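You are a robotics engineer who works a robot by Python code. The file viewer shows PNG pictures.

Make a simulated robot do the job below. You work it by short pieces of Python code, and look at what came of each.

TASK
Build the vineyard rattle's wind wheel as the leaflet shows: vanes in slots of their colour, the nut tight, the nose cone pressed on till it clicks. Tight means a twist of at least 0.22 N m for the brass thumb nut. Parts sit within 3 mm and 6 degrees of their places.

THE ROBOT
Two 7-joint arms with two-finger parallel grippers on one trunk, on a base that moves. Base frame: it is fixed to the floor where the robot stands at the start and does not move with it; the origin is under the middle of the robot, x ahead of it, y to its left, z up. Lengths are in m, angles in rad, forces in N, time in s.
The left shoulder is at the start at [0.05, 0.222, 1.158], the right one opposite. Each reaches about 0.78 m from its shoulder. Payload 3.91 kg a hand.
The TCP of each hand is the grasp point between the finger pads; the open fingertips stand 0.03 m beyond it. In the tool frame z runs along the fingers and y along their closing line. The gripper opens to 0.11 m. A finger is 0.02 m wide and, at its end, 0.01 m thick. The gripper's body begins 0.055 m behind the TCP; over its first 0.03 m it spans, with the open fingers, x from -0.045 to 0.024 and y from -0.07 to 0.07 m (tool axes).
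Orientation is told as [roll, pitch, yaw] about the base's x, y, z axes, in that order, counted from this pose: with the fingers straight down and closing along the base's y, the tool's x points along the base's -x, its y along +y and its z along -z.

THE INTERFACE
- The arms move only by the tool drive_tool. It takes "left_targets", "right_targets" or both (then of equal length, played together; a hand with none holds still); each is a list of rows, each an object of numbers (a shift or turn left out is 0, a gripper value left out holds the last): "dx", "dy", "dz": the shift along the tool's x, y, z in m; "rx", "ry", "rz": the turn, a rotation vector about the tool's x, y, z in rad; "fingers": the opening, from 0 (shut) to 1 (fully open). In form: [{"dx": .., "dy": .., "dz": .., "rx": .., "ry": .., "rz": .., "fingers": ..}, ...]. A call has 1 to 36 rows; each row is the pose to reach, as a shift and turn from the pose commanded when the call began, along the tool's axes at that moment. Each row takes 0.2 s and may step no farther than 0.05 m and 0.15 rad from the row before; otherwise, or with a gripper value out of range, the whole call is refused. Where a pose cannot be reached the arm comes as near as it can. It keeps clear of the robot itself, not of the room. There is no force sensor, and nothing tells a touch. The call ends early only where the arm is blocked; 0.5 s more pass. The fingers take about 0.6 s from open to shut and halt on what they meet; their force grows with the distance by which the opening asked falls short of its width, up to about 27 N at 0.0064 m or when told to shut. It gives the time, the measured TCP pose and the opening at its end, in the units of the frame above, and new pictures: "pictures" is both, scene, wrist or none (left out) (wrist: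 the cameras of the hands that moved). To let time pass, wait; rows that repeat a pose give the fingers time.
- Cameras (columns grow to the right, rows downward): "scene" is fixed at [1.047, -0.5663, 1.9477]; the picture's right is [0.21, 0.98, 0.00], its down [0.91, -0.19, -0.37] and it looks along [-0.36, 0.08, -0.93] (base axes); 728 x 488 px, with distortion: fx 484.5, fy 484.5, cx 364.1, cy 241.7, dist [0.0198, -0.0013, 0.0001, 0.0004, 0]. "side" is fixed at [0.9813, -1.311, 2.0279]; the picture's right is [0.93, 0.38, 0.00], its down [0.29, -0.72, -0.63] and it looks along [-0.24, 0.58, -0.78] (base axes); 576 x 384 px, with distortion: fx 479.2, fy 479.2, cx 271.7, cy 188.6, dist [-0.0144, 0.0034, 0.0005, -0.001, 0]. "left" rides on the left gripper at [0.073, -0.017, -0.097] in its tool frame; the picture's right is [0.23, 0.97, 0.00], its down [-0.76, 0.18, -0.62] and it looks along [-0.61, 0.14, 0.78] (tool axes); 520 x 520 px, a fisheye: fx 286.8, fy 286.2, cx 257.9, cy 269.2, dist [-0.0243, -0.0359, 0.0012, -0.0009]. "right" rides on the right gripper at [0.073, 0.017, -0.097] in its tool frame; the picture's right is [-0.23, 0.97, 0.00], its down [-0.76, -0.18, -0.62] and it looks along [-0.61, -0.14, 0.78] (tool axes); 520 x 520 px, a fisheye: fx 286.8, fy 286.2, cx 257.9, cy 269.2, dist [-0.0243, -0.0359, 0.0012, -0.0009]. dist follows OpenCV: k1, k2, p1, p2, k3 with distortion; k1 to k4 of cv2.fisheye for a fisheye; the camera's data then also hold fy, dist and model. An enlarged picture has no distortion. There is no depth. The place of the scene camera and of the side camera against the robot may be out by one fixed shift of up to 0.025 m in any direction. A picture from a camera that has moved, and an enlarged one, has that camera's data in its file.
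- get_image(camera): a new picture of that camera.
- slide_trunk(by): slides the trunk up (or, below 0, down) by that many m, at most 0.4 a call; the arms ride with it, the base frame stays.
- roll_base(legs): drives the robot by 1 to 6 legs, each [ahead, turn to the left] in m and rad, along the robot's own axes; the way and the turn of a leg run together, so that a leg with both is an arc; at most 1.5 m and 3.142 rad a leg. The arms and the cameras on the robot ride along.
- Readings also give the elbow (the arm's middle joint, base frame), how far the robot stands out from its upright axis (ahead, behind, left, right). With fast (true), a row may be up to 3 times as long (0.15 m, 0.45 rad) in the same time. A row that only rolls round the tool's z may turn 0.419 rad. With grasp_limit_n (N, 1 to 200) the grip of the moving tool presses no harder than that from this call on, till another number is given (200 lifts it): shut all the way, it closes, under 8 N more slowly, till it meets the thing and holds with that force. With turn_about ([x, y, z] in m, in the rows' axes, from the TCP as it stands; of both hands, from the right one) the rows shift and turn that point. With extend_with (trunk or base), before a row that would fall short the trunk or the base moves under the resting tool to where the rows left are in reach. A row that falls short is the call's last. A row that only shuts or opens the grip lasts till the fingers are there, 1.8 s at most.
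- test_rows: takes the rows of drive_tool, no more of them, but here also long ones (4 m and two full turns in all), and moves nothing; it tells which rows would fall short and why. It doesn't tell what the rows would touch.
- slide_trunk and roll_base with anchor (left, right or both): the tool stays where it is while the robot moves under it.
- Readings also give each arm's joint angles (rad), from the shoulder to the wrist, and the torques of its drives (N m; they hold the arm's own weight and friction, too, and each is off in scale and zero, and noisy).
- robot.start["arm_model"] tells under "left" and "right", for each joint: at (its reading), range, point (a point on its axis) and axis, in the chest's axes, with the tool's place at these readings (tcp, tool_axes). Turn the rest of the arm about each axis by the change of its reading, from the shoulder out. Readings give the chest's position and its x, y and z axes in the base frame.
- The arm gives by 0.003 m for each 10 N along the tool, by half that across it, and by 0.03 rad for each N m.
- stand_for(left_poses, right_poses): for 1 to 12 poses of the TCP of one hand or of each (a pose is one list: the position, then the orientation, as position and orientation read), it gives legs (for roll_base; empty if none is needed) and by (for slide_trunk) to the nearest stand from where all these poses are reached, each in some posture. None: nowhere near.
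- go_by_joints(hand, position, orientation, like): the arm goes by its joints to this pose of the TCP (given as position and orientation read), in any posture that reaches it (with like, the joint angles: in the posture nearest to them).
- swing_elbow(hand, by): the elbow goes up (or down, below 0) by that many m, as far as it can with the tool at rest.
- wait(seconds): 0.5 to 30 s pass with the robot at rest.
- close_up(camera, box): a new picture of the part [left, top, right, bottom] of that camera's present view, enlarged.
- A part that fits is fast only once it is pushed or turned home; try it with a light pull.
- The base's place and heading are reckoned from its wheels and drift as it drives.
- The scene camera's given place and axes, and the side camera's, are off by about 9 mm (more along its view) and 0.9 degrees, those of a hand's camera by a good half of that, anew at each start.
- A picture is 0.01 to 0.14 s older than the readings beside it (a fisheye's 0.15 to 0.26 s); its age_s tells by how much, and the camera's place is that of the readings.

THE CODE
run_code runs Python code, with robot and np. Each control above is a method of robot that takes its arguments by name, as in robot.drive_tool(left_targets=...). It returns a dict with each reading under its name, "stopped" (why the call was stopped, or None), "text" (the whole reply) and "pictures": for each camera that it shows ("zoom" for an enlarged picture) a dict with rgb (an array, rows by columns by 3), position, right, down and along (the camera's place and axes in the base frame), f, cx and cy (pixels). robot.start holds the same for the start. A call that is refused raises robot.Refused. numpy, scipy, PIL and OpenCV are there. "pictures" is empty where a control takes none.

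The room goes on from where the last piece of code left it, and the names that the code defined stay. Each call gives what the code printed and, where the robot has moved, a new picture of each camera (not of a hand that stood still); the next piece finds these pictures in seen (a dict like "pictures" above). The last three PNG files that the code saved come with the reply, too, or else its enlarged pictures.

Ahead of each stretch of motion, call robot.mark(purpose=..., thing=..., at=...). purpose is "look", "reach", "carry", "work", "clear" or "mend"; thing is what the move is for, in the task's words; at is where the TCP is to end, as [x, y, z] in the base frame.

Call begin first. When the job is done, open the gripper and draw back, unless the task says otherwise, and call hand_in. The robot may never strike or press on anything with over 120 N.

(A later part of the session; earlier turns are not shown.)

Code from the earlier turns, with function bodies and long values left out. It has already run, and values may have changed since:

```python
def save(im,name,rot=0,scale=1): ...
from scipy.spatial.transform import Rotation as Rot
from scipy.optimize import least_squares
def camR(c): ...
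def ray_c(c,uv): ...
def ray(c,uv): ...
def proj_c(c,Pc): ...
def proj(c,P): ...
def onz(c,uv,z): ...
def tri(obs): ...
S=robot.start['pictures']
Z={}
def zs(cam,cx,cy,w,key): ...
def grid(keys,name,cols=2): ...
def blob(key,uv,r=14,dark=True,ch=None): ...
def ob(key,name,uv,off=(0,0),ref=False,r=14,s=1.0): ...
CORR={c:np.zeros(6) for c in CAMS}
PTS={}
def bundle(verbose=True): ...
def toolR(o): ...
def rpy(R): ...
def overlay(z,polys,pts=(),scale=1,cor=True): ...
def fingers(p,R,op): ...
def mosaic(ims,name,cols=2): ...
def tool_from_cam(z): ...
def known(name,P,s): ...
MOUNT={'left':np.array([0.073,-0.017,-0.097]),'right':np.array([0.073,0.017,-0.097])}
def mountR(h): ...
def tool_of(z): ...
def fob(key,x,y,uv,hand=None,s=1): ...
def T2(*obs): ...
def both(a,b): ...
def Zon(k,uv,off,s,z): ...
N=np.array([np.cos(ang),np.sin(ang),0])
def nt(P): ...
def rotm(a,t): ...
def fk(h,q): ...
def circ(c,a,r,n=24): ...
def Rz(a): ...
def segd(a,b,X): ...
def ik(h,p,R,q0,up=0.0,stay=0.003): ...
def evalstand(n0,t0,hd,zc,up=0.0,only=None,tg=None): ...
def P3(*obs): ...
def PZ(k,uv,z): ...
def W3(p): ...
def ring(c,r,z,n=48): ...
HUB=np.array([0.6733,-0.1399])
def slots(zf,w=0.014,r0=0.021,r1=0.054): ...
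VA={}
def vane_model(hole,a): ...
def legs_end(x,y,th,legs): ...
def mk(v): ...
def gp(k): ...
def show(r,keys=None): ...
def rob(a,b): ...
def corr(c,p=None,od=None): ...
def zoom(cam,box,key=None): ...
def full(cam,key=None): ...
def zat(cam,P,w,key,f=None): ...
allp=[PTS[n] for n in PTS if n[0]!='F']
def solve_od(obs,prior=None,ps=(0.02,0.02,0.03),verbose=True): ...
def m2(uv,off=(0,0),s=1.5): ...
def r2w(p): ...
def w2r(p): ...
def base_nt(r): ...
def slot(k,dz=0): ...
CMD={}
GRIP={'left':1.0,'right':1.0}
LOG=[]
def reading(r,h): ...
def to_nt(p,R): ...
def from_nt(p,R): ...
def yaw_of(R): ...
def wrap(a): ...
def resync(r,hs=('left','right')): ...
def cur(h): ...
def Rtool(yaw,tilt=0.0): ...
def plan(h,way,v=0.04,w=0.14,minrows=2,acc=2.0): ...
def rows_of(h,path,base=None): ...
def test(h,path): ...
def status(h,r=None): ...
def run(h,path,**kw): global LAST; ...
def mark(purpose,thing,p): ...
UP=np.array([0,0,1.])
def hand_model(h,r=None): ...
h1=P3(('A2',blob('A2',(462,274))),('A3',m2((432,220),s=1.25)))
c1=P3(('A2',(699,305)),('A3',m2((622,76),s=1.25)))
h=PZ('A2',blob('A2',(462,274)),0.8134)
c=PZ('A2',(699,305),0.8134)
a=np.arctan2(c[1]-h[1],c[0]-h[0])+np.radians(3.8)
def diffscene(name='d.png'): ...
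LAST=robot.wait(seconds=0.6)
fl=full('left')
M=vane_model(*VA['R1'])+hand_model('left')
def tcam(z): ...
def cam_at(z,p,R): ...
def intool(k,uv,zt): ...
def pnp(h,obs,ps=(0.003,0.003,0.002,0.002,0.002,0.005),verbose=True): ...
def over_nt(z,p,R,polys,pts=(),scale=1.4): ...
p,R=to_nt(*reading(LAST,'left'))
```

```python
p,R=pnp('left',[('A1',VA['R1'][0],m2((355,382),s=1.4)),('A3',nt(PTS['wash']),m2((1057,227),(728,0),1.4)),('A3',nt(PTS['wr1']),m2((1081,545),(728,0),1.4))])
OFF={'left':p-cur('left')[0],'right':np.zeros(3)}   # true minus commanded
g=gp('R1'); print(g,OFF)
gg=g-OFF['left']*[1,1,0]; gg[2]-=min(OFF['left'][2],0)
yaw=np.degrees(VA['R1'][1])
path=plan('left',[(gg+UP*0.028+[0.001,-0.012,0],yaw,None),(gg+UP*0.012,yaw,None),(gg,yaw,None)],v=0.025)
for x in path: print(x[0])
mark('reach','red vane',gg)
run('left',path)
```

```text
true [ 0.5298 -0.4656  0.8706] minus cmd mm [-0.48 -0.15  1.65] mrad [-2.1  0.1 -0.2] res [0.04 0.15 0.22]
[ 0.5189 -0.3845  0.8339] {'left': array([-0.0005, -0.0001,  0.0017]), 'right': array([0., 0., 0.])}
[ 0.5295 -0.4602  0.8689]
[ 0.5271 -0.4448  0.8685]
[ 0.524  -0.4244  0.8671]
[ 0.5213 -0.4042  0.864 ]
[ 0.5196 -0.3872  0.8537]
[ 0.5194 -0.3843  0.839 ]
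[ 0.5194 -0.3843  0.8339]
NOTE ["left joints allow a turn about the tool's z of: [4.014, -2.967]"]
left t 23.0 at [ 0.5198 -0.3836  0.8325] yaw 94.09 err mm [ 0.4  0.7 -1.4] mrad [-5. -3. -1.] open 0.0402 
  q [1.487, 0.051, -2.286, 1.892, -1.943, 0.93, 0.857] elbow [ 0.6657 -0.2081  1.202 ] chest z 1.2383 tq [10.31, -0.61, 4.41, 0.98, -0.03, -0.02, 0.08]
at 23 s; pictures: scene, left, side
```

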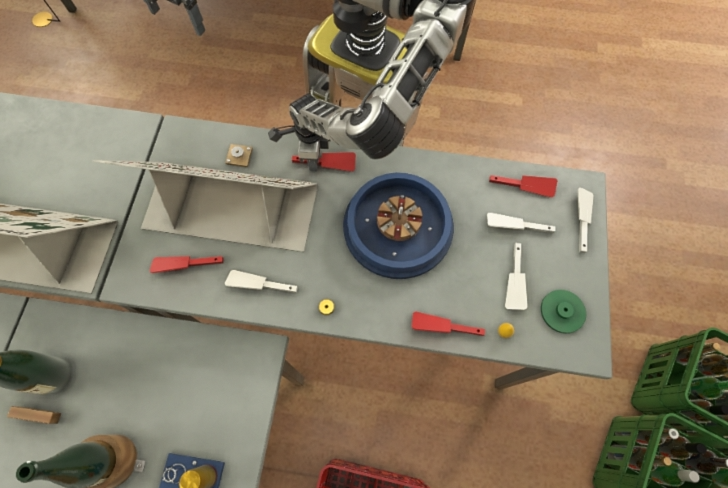

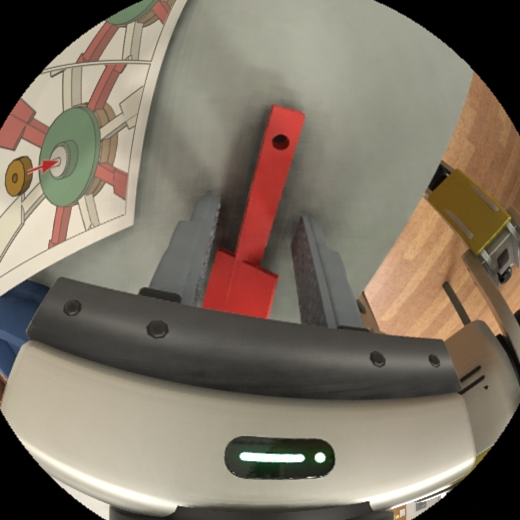

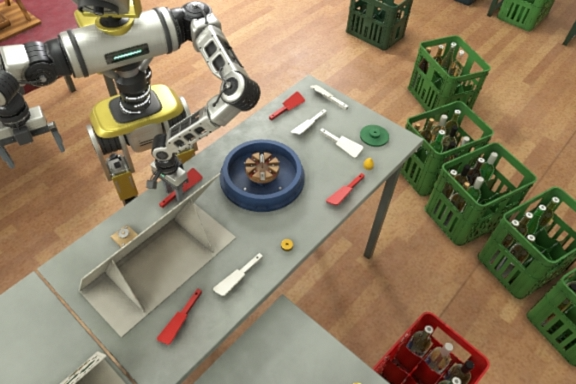

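```python
from scipy.ndimage import map_coordinates, gaussian_filter
def grip(h,op,**kw):
    global LAST
    r=robot.drive_tool(**{h+'_targets':[{'fingers':float(op/0.11)}]},**kw); GRIP[h]=op/0.11; LAST=r; LOG.append(r)
    print(h,'opening',r[h+'_opening'],'t',r['time'],r['stopped'] or ''); return r
def edgefit(views,model,x0,sig,rng=(14,7,4),thr=3.0):
    """views: list of camera dicts with rgb; model(x)->list of polylines (same length always)"""
    x=np.array(x0,float); sig=np.array(sig,float)
    ims=[gaussian_filter(v['rgb'].astype(float),(1,1,0)) for v in views]
    for rg in rng:
        data=[]
        for v,im in zip(views,ims):
            for j,P in enumerate(model(x)):
                uv=proj(v,np.array(P)); tg=np.gradient(uv,axis=0); tg/=np.linalg.norm(tg,axis=1)[:,None]+1e-9; nr=np.c_[-tg[:,1],tg[:,0]]
                s=np.arange(-rg,rg+0.01,0.5); Q=uv[:,None]+nr[:,None]*s[None,:,None]
                ok=(Q[...,0].min(1)>1)&(Q[...,1].min(1)>1)&(Q[...,0].max(1)<im.shape[1]-2)&(Q[...,1].max(1)<im.shape[0]-2)
                pr=np.stack([map_coordinates(im[...,c],[Q[...,1],Q[...,0]],order=1,mode='nearest') for c in range(3)],-1)
                gr=np.linalg.norm(np.gradient(pr,axis=1),axis=2)*2; gw=gr*np.exp(-0.5*(s/rg*1.2)**2); i=gw.argmax(1); ok&=(gr.max(1)>thr)&(i>0)&(i<len(s)-1)
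                data.append((v,j,ok,uv+nr*s[i][:,None],nr))
        def f(x):
            Mx=model(x); return np.concatenate([((proj(v,np.array(Mx[j]))-q)*nr).sum(1)[ok]/1.5 for v,j,ok,q,nr in data]+[(x-x0)/sig])
        s_=least_squares(f,x,x_scale=sig,loss='cauchy',f_scale=1.0); x=s_.x
    return x,float(np.median(np.abs(s_.fun[:-len(x)]))*1.5)
def seg(a,b,n): return np.linspace(np.array(a,float),np.array(b,float),n)
def vane_t(x,far=0.022):
    """x: hole x,y,z (top face, tool axes), yaw, pitch"""
    Rv=Rot.from_rotvec([0,x[4],x[3]]).as_matrix(); t=np.linspace(0,2*np.pi,25)
    L=[seg((0.013,-0.007,0),(-far,-0.007,0),20),seg((0.013,0.007,0),(-far,0.007,0),20),seg((0.015,-0.0055,0),(0.015,0.0055,0),10),np.c_[0.0035*np.cos(t),0.0035*np.sin(t),0*t]]
    return [P@Rv.T+x[:3] for P in L]
def inhand(h,x0=(0.045,0,0.0205,0,0),sig=(0.003,0.002,0.002,0.02,0.02),name='a.png',far=0.026):
    f=full(h); uv=proj(tcam(f),np.array([x0[0]-0.008,0,x0[2]]))[0]; z=tcam(zs(h,uv[0],uv[1],130,'inh'))
    x,e=edgefit([z],lambda x:vane_t(x,far),x0,sig,rng=(22,10,5,4))
    print('in hand mm',np.round(x[:3]*1000,2),'yaw,pitch deg',np.round(np.degrees(x[3:]),2),'res px',round(e,2))
    im=overlay(z,vane_t(x,far),scale=1.4,cor=False)
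    if name: save(im,name)
    return x,im
grip('left',0.0)
IH,_=inhand('left')
```

```text
left opening 0.0128 t 23.6 
in hand mm [45.57 -1.   15.11] yaw,pitch deg [ 0.21 -0.24] res px 0.52
at 24 s; pictures: scene, left, side, a.png
```

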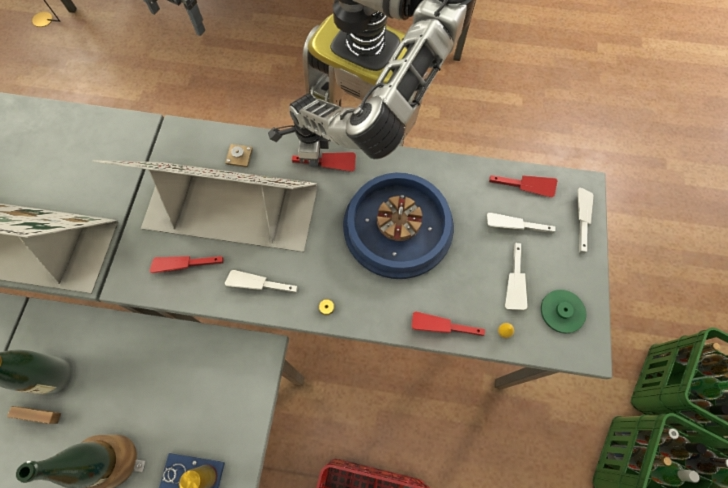

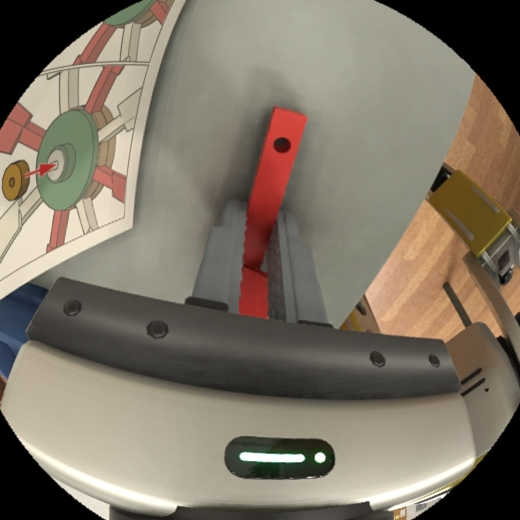

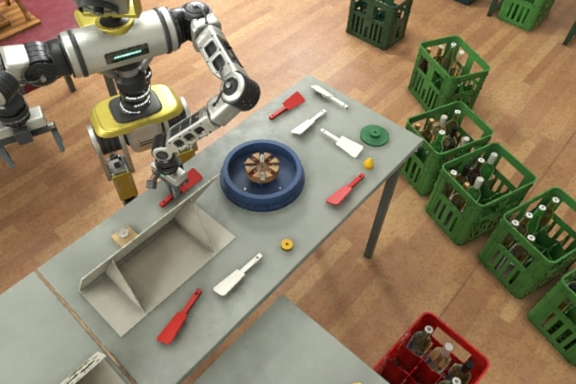

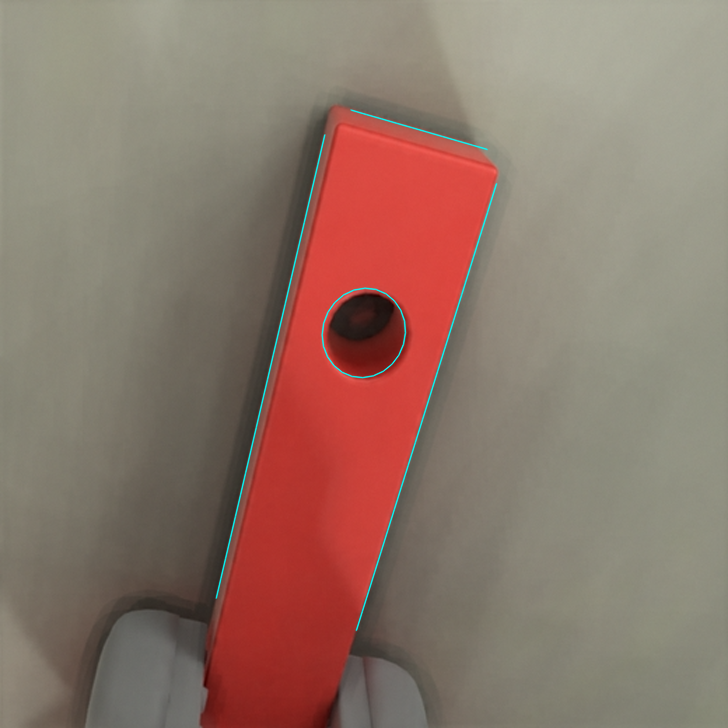

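```python
def vane_t(x,far=0.022,h='left'):
    Rv=Rot.from_rotvec([0,x[4],x[3]]).as_matrix(); t=np.linspace(0,2*np.pi,25); s=-1 if h=='left' else 1
    L=[seg((0.013,s*0.007,0.0115),(-far,s*0.007,0.0115),20),seg((0.013,-s*0.007,0.0005),(-far,-s*0.007,0.0005),20),seg((0.015,-0.0055,0.0115),(0.015,0.0055,0.0115),10),np.c_[0.0033*np.cos(t),0.0033*np.sin(t),0*t+0.0002]]
    return [P@Rv.T+x[:3] for P in L]
def inhand(h,x0=(0.045,0,0.0205,0,0),sig=(0.003,0.001,0.001,0.02,0.01),name='a.png',far=0.024):
    f=full(h); uv=proj(tcam(f),np.array([x0[0]-0.008,0,x0[2]]))[0]; z=tcam(zs(h,uv[0],uv[1],130,'inh'))
    x,e=edgefit([z],lambda x:vane_t(x,far,h),x0,sig,rng=(22,10,5,4))
    print('in hand mm',np.round(x[:3]*1000,2),'yaw,pitch deg',np.round(np.degrees(x[3:]),2),'res px',round(e,2))
    im=overlay(z,vane_t(x,far,h),scale=1.4,cor=False)
    if name: save(im,name)
    return x,im
IH,_=inhand('left')
```

```text
in hand mm [44.37 -0.04 20.13] yaw,pitch deg [ 0.1  -0.34] res px 0.03
at 24 s; pictures: a.png
```

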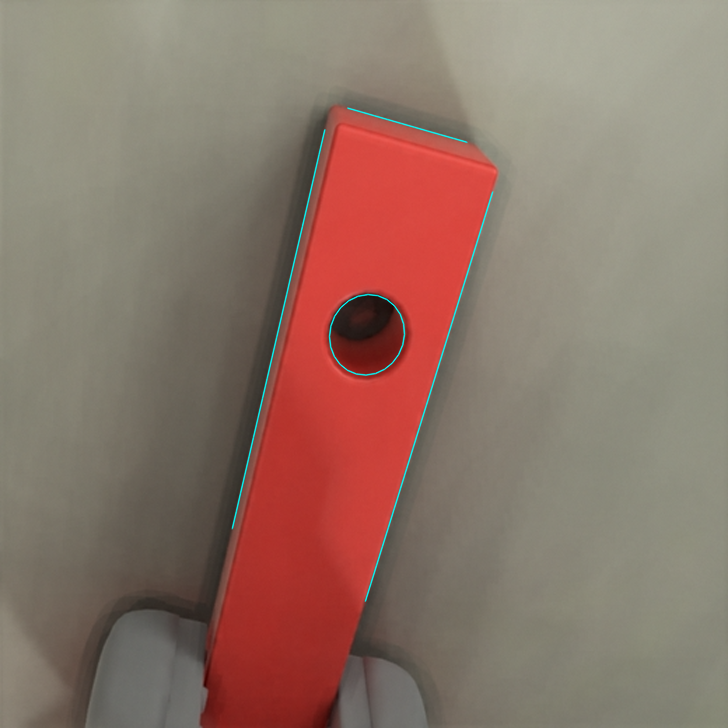

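```python
def slot_t(k,ih,dz=0):
    a=np.pi+k*np.pi/4; r=0.035+ih[0]; return np.array([HUB[0]+r*np.cos(a),HUB[1]+r*np.sin(a),0.852+0.012+ih[2]+dz])
HUB=np.array([0.6734,-0.1399])
p0,_=cur('left'); s=slot_t(4,IH)-OFF['left']*[1,1,0]
path=plan('left',[(p0+[0.002,0.005,0.05],92,None),((0.58,-0.27,0.965),None,None),((0.73,-0.148,0.965),6,None),(s+UP*0.024,0,None)])
test('left',path)
mark('carry','red vane',s); run('left',path)
LAST=robot.wait(seconds=0.5)
fl=full('left')
p,R=to_nt(*reading(LAST,'left'))
uv=proj(cam_at(fl,p,R),np.array([*HUB,0.86]))[0]; print(uv); zs('left',uv[0],uv[1]+20,200,'H1')
save(over_nt(Z['H1'],p,R,slots(0.852,0.0155),allp,scale=2),'a.png')
```

```text
16 rows; every row is in reach
NOTE ["left joints allow a turn about the tool's z of: [0.873, -5.061]"]
left t 27.2 at [ 0.7529 -0.1414  0.9076] yaw 0.18 err mm [-0.4 -1.7 -0.5] mrad [-2.  1.  3.] open 0.0128 
  q [1.627, 1.07, -2.133, 1.808, -1.672, 1.065, -2.023] elbow [0.6271 0.0777 1.2393] chest z 1.24 tq [9.15, 0.31, 5.43, -0.17, -0.07, -0.05, 0.1]
[299.6261  72.2073]
at 28 s; pictures: scene, left, side, a.png
```

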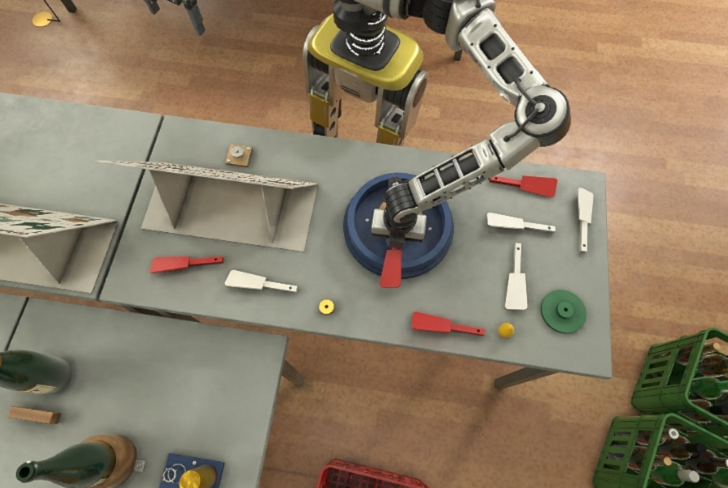

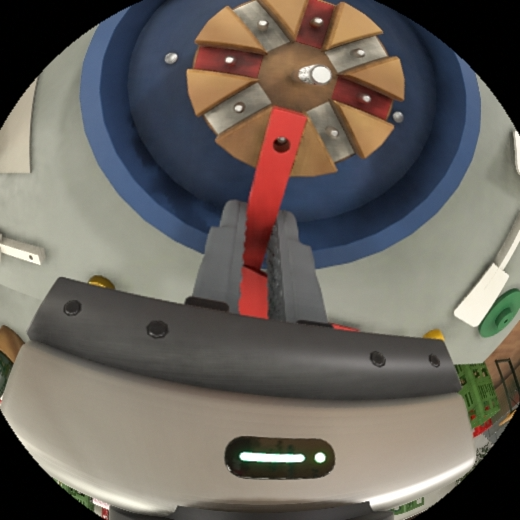

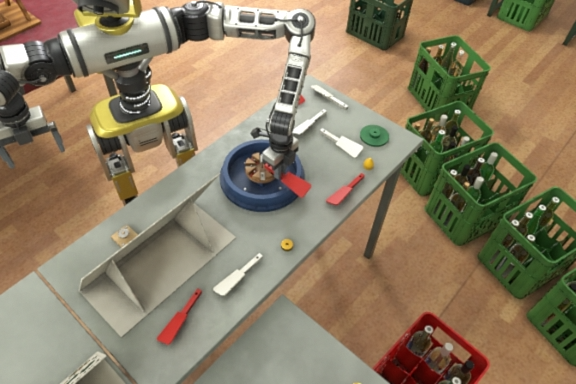

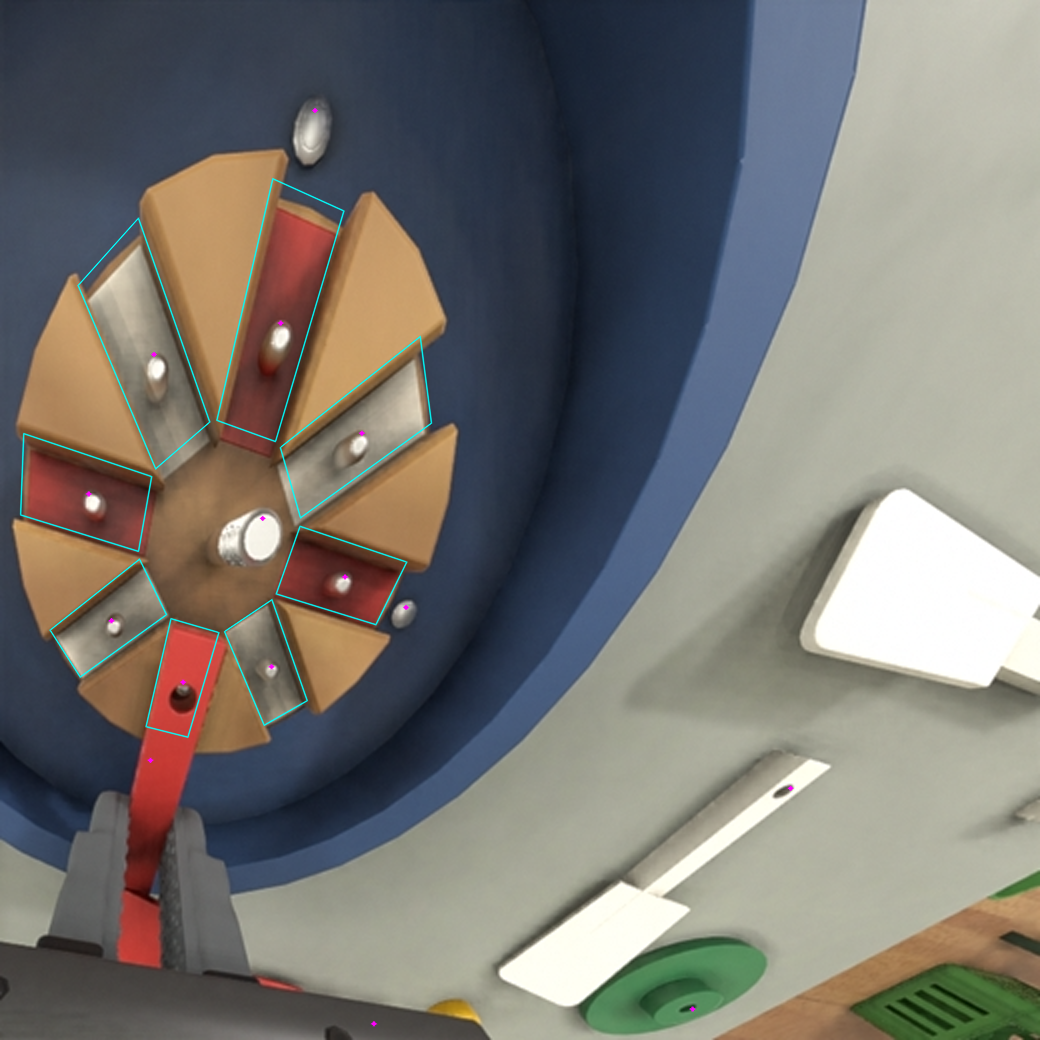

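```python
o=[('H1',nt(PTS[n]),m2(uv,s=2)) for n,uv in [('p0',(281,338)),('p1',(156,369)),('p2',(93,503)),('p3',(114,625)),('p5',(271,670)),('p6',(344,584)),('p7',(360,445)),('stud',(262,538)),('dN',(312,130)),('dL',(404,613)),('W3',(784,791))]]
p,R=pnp('left',o)
def hubviews(h):
    return [zs(h,u,v,w,'HV%d'%i) for i,(u,v,w) in enumerate([(245,95,110),(350,120,110),(305,50,80)] if h=='left' else [(270,95,110),(165,120,110),(210,50,80)])]
HV=hubviews('left')
pl=slots(0.852,0.015,0.02,0.053)+[ring(HUB,0.003,0.911),ring(HUB,0.004,0.910)]+[ring(nt(PTS['p%d'%k]),0.0025,0.8595) for k in range(8)]
mosaic([over_nt(z,p,R,pl,allp,scale=1.6) for z in HV],'a.png')
```

```text
true [ 0.7511 -0.1423  0.9089] minus cmd mm [-2.13 -2.51  0.76] mrad [-2.4  1.2  4.6] res [0.13 0.17 0.19 0.39 0.47 0.17 0.06 0.83 0.52 0.22 0.11]
at 28 s; pictures: a.png
```

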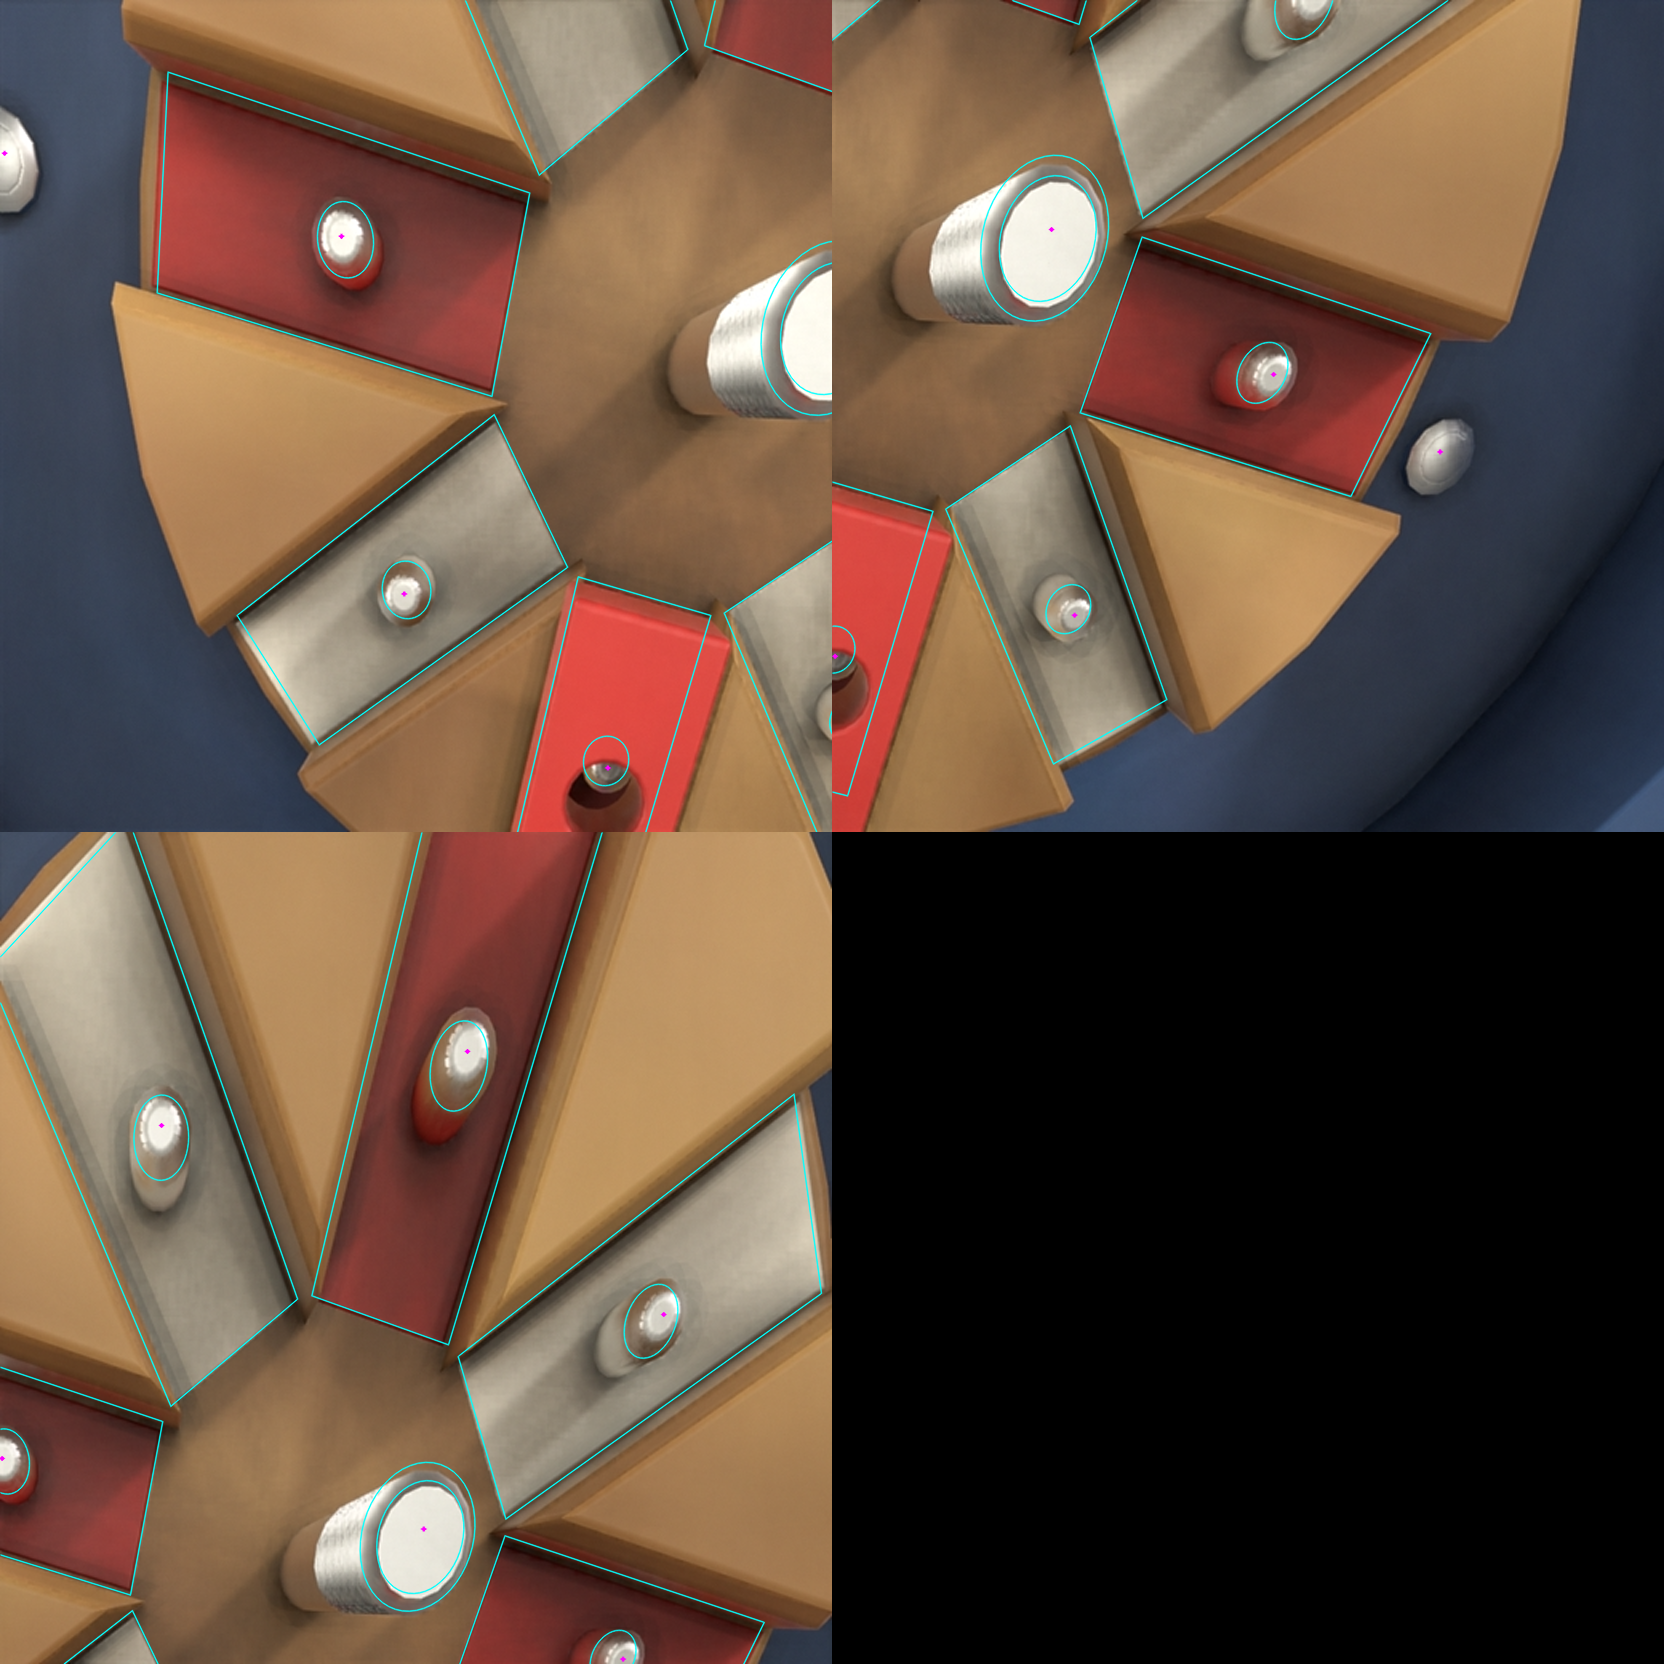

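```python
HP=dict(xa=0.0545,ya=0.0078,rm=0.055,zw=0.8635,r0=0.02,zs=0.911)
FILLED=set()
def hub_lines(hp,skip=()):
    L=[]
    for k in range(8):
        a=np.pi+k*np.pi/4; e=np.array([np.cos(a),np.sin(a),0]); f=np.array([-e[1],e[0],0]); c=np.array([*HUB,0])
        for sg in (1,-1):
            A=c+e*hp['xa']+f*sg*hp['ya']+UP*hp['zw']; Mm=c+hp['rm']*(e*np.cos(np.pi/8)+f*sg*np.sin(np.pi/8))+UP*hp['zw']
            L.append(seg(A*0.8+Mm*0.2,A*0.12+Mm*0.88,7))
        if k not in skip: L.append(seg(c+e*hp['r0']+f*0.0055+UP*0.852,c+e*hp['r0']-f*0.0055+UP*0.852,7))
    t=np.linspace(0,2*np.pi,20); L.append(np.c_[HUB[0]+0.0029*np.cos(t),HUB[1]+0.0029*np.sin(t),0*t+hp['zs']])
    return L
def hubfit(h,views,skip,p0=None,R0_=None,free=False,rng=(24,12,6,4),sig=(0.003,0.003,0.002,0.002,0.002,0.006)):
    pr,Rr=to_nt(*reading(LAST,h)); p0=pr+0 if p0 is None else p0; R0_=Rr if R0_ is None else R0_
    keys=['xa','rm','zw','r0','zs']
    def pose(x): return p0+x[:3],Rot.from_rotvec(x[3:6]).as_matrix()@R0_
    base=hub_lines(HP,skip)
    def model(x):
        p,R=pose(x); L=hub_lines({**HP,**{k:HP[k]+x[6+i] for i,k in enumerate(keys)}},skip) if free else base
        return [(P-p)@R for P in L]
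    sg=list(sig)+([0.001,0.001,0.0007,0.0005,0.0007] if free else [])
    tv=[tcam(z) for z in views]; x,e=edgefit(tv,model,np.zeros(len(sg)),sg,rng=rng,thr=2.0)
    p,R=pose(x); pc,Rc=to_nt(*CMD[h])
    print('true',p,'minus cmd mm',np.round((p-pc)*1000,2),'mrad',np.round(Rot.from_matrix(R@Rc.T).as_rotvec()*1000,1),'res px',round(e,2),x[6:]*1000)
    return p,R,x,[overlay(v,model(x),scale=1.4,cor=False) for v in tv]
p1,R1_,x,ims=hubfit('left',HV,{4},p,R,True,rng=(10,6,4),sig=(0.0005,0.0005,0.0003,0.002,0.002,0.006))
mosaic(ims,'a.png')
```

```text
true [ 0.7507 -0.142   0.9088] minus cmd mm [-2.57 -2.28  0.7 ] mrad [-4.6 -2.4  4.4] res px 0.08 [-0.5262 -0.6473  1.8252 -0.0731  2.168 ]
at 28 s; pictures: a.png
```

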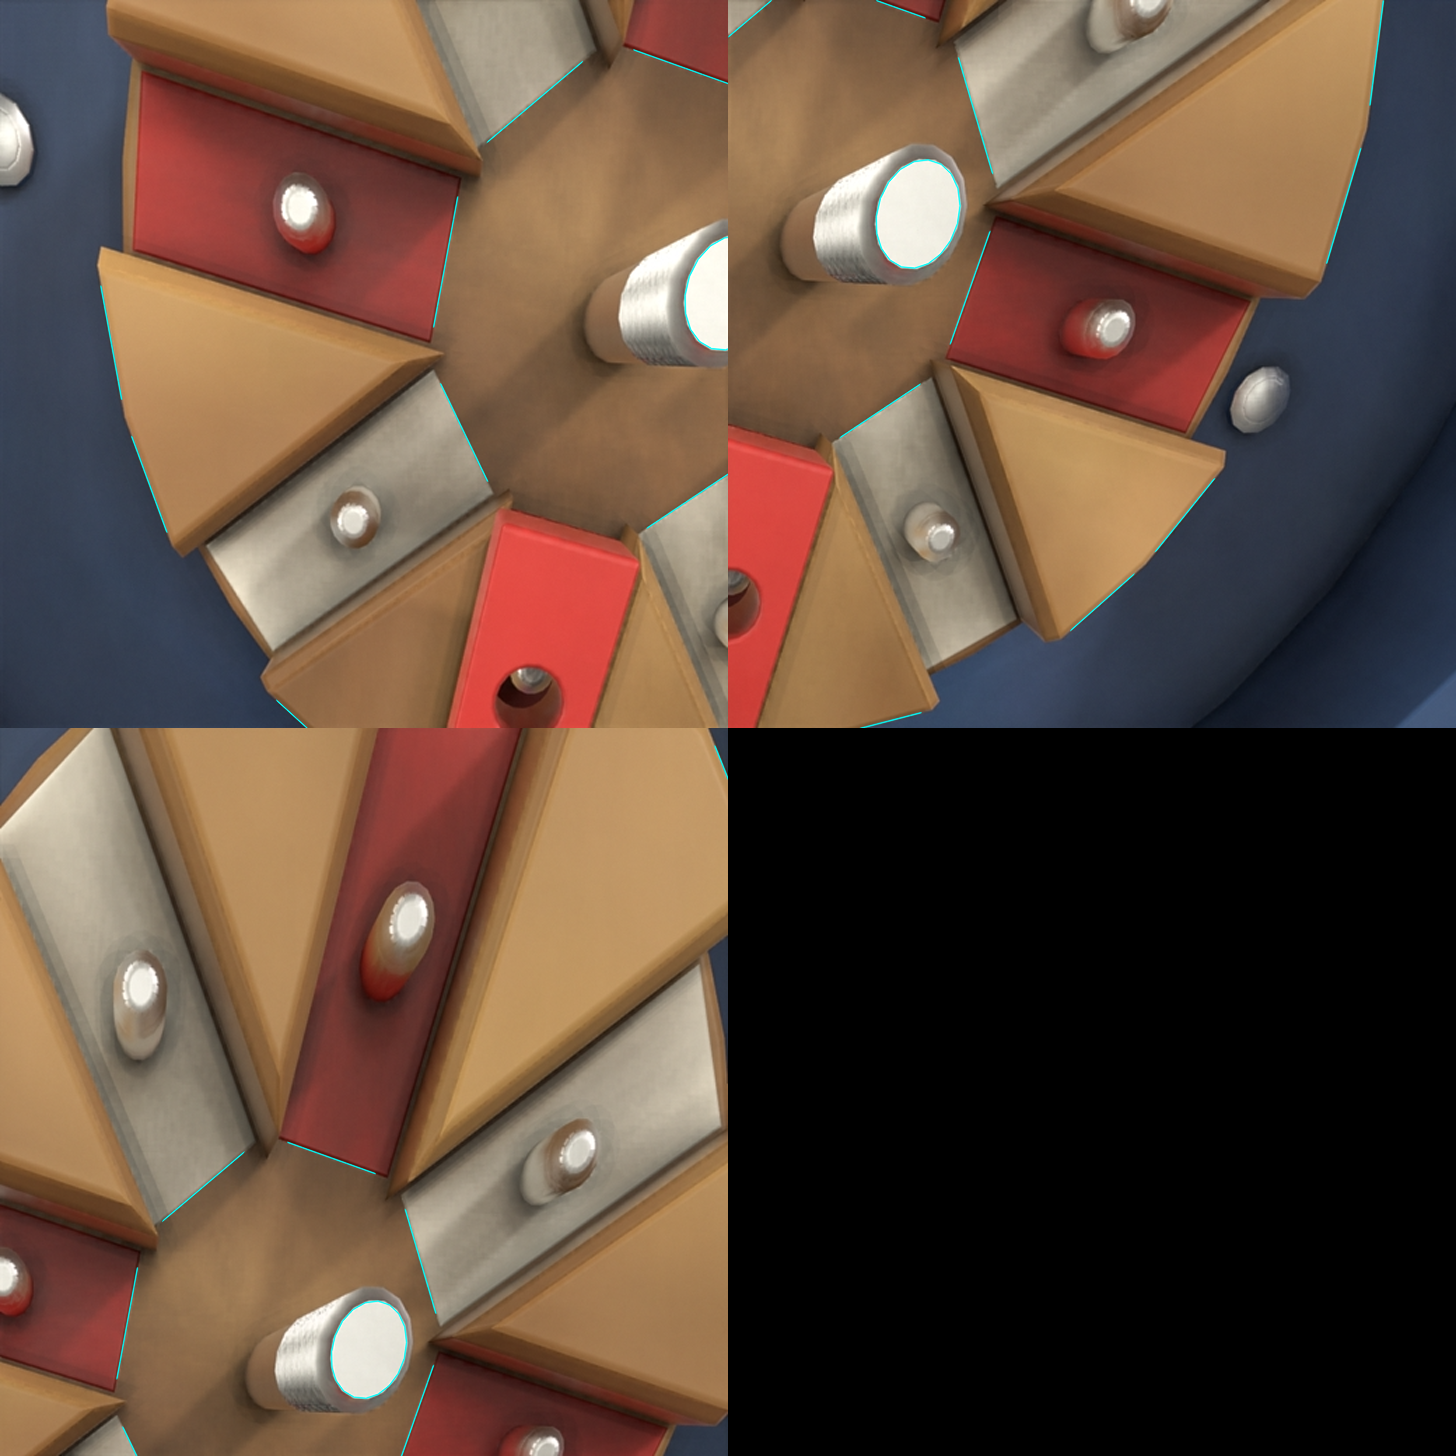

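```python
HP.update(xa=0.0545,rm=0.0549,zw=0.864,r0=0.01995,zs=0.9115)
def pin(k): a=np.pi+k*np.pi/4; return np.array([HUB[0]+0.035*np.cos(a),HUB[1]+0.035*np.sin(a),0.864])
def slot_err(h,k,ih,name='a.png',guess=True):
    HV=hubviews(h); pc,Rc=to_nt(*CMD[h]); pr,Rr=to_nt(*reading(LAST,h))
    p,R,x,ims=hubfit(h,HV,FILLED|{k},pr+BIAS[h],Rr)
    BIAS[h]=p-pr
    hole=p+R@(ih[:3]+[0,0,0.012])+UP*0.012; d=R@Rot.from_rotvec([0,ih[4],ih[3]]).as_matrix()@[-1,0,0]
    ey=wrap(np.pi+k*np.pi/4-np.arctan2(d[1],d[0])); e=pin(k)-hole
    print('hole->pin mm',np.round(e*1000,2),'yaw deg %.2f'%np.degrees(ey),'slope deg %.2f'%np.degrees(d[2]))
    if name: mosaic(ims,name)
    # shift of the TCP that brings the hole onto the pin
    want=pin(k)-Rz(ey)@(hole-p); return want-p,np.degrees(ey),ims
BIAS={'left':p1-to_nt(*reading(LAST,'left'))[0],'right':np.zeros(3)}
IH,_=inhand('left',IH,name=None)
d,ey,_=slot_err('left',4,IH,None)
p0,y0=cur('left'); tgt=p0+d
path=plan('left',[(tgt+UP*0.0145,y0+ey,None)],v=0.01,minrows=3); path+=path[-1:]
mark('carry','red vane',tgt); run('left',path)
d,ey,_=slot_err('left',4,IH)
```

```text
in hand mm [44.42 -0.17 20.22] yaw,pitch deg [ 0.1 -0.6] res px 0.34
true [ 0.7508 -0.1422  0.9087] minus cmd mm [-2.46 -2.48  0.54] mrad [-1.6 -0.9  5.1] res px 0.5 []
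hole->pin mm [  1.99   2.78 -24.41] yaw deg -0.20 slope deg 0.65
NOTE ["left joints allow a turn about the tool's z of: [0.873, -5.061]"]
left t 29.0 at [ 0.7539 -0.1379  0.897 ] yaw -0.28 err mm [-1.4 -0.8 -1.2] mrad [-2.  2. -1.] open 0.0128 
  q [1.6, 1.063, -2.136, 1.785, -1.679, 1.04, -2.04] elbow [0.6258 0.077  1.2317] chest z 1.24 tq [9.4, -0.49, 5.32, -0.29, 0.0, 0.0, 0.1]
true [ 0.7523 -0.1389  0.8993] minus cmd mm [-2.93 -1.78  1.03] mrad [-1.6 -0.9  0.7] res px 0.52 []
hole->pin mm [  0.47  -0.89 -14.99] yaw deg 0.25 slope deg 0.65
at 29 s; pictures: scene, left, side, a.png
```

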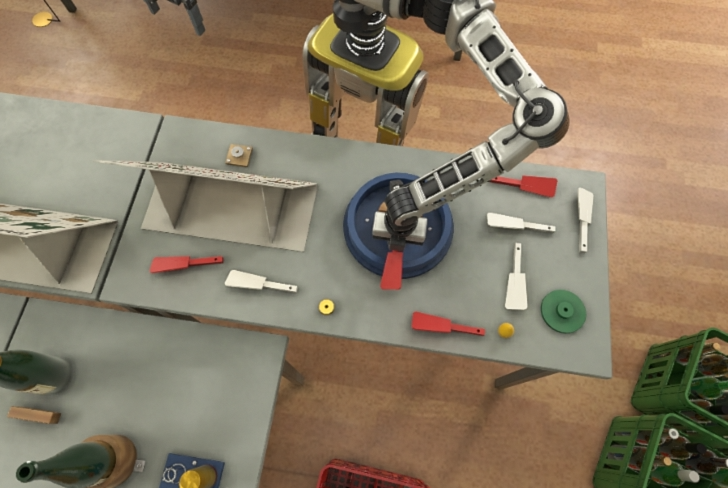

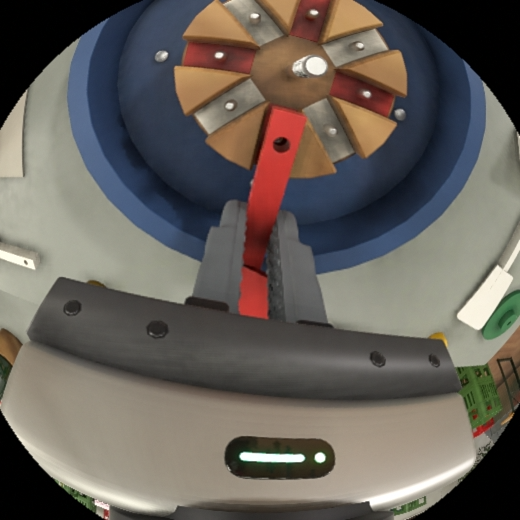

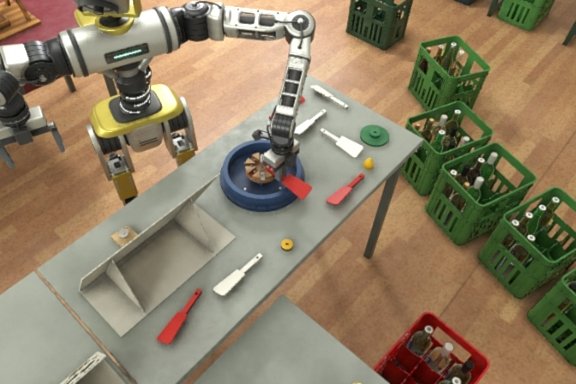

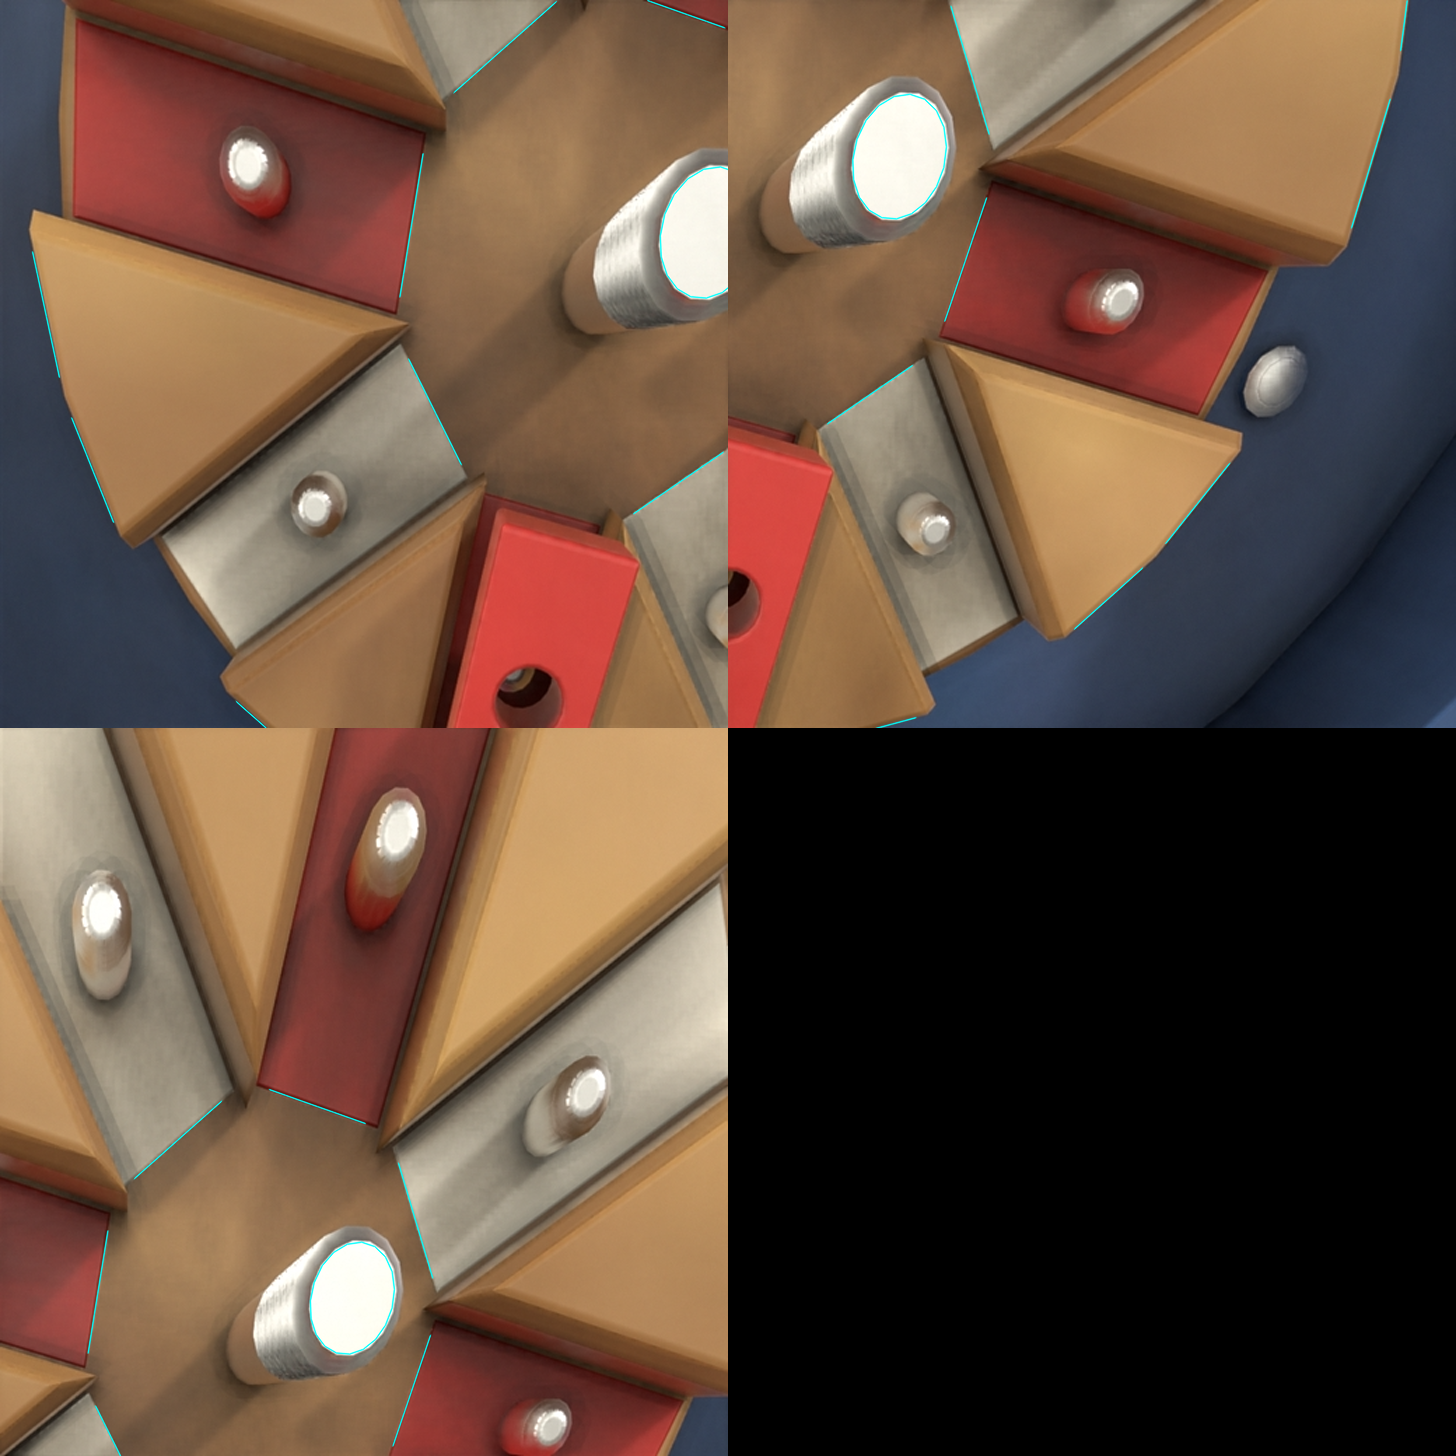

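```python
p0,y0=cur('left'); tgt=p0+d*[0.8,0.8,1]+UP*0.0003
path=plan('left',[(tgt+UP*0.011,y0+ey*0.7,None),(tgt,y0+ey*0.7,None)],v=0.006,minrows=4,acc=1); path+=path[-1:]
run('left',path)
IH2,im=inhand('left',IH,name=None)
d,ey,ims=slot_err('left',4,IH2,None)
zat('side',W3([*HUB,0.86])+N*0.04,80,'A2')
mosaic([im,ims[0],overlay(Z['A2'],[],scale=1.25)],'a.png')
```

```text
NOTE ["left joints allow a turn about the tool's z of: [0.873, -5.061]"]
left t 30.1 at [ 0.7555 -0.1387  0.8835] yaw -0.28 err mm [-0.2 -1.  -0. ] mrad [-4.  2. -4.] open 0.0128 
  q [1.567, 1.045, -2.138, 1.756, -1.686, 1.009, -2.042] elbow [0.6279 0.0715 1.2277] chest z 1.2401 tq [7.64, 0.06, 4.22, -0.99, -0.14, 0.03, 0.05]
in hand mm [42.27  1.21 27.74] yaw,pitch deg [-0.02 -0.22] res px 0.14
true [ 0.7532 -0.1401  0.8862] minus cmd mm [-2.45 -2.45  2.69] mrad [-0.5  0.2 -2. ] res px 0.56 []
hole->pin mm [-2.5  -1.06  5.52] yaw deg 0.11 slope deg 0.21
at 30 s; pictures: scene, left, side, a.png
```

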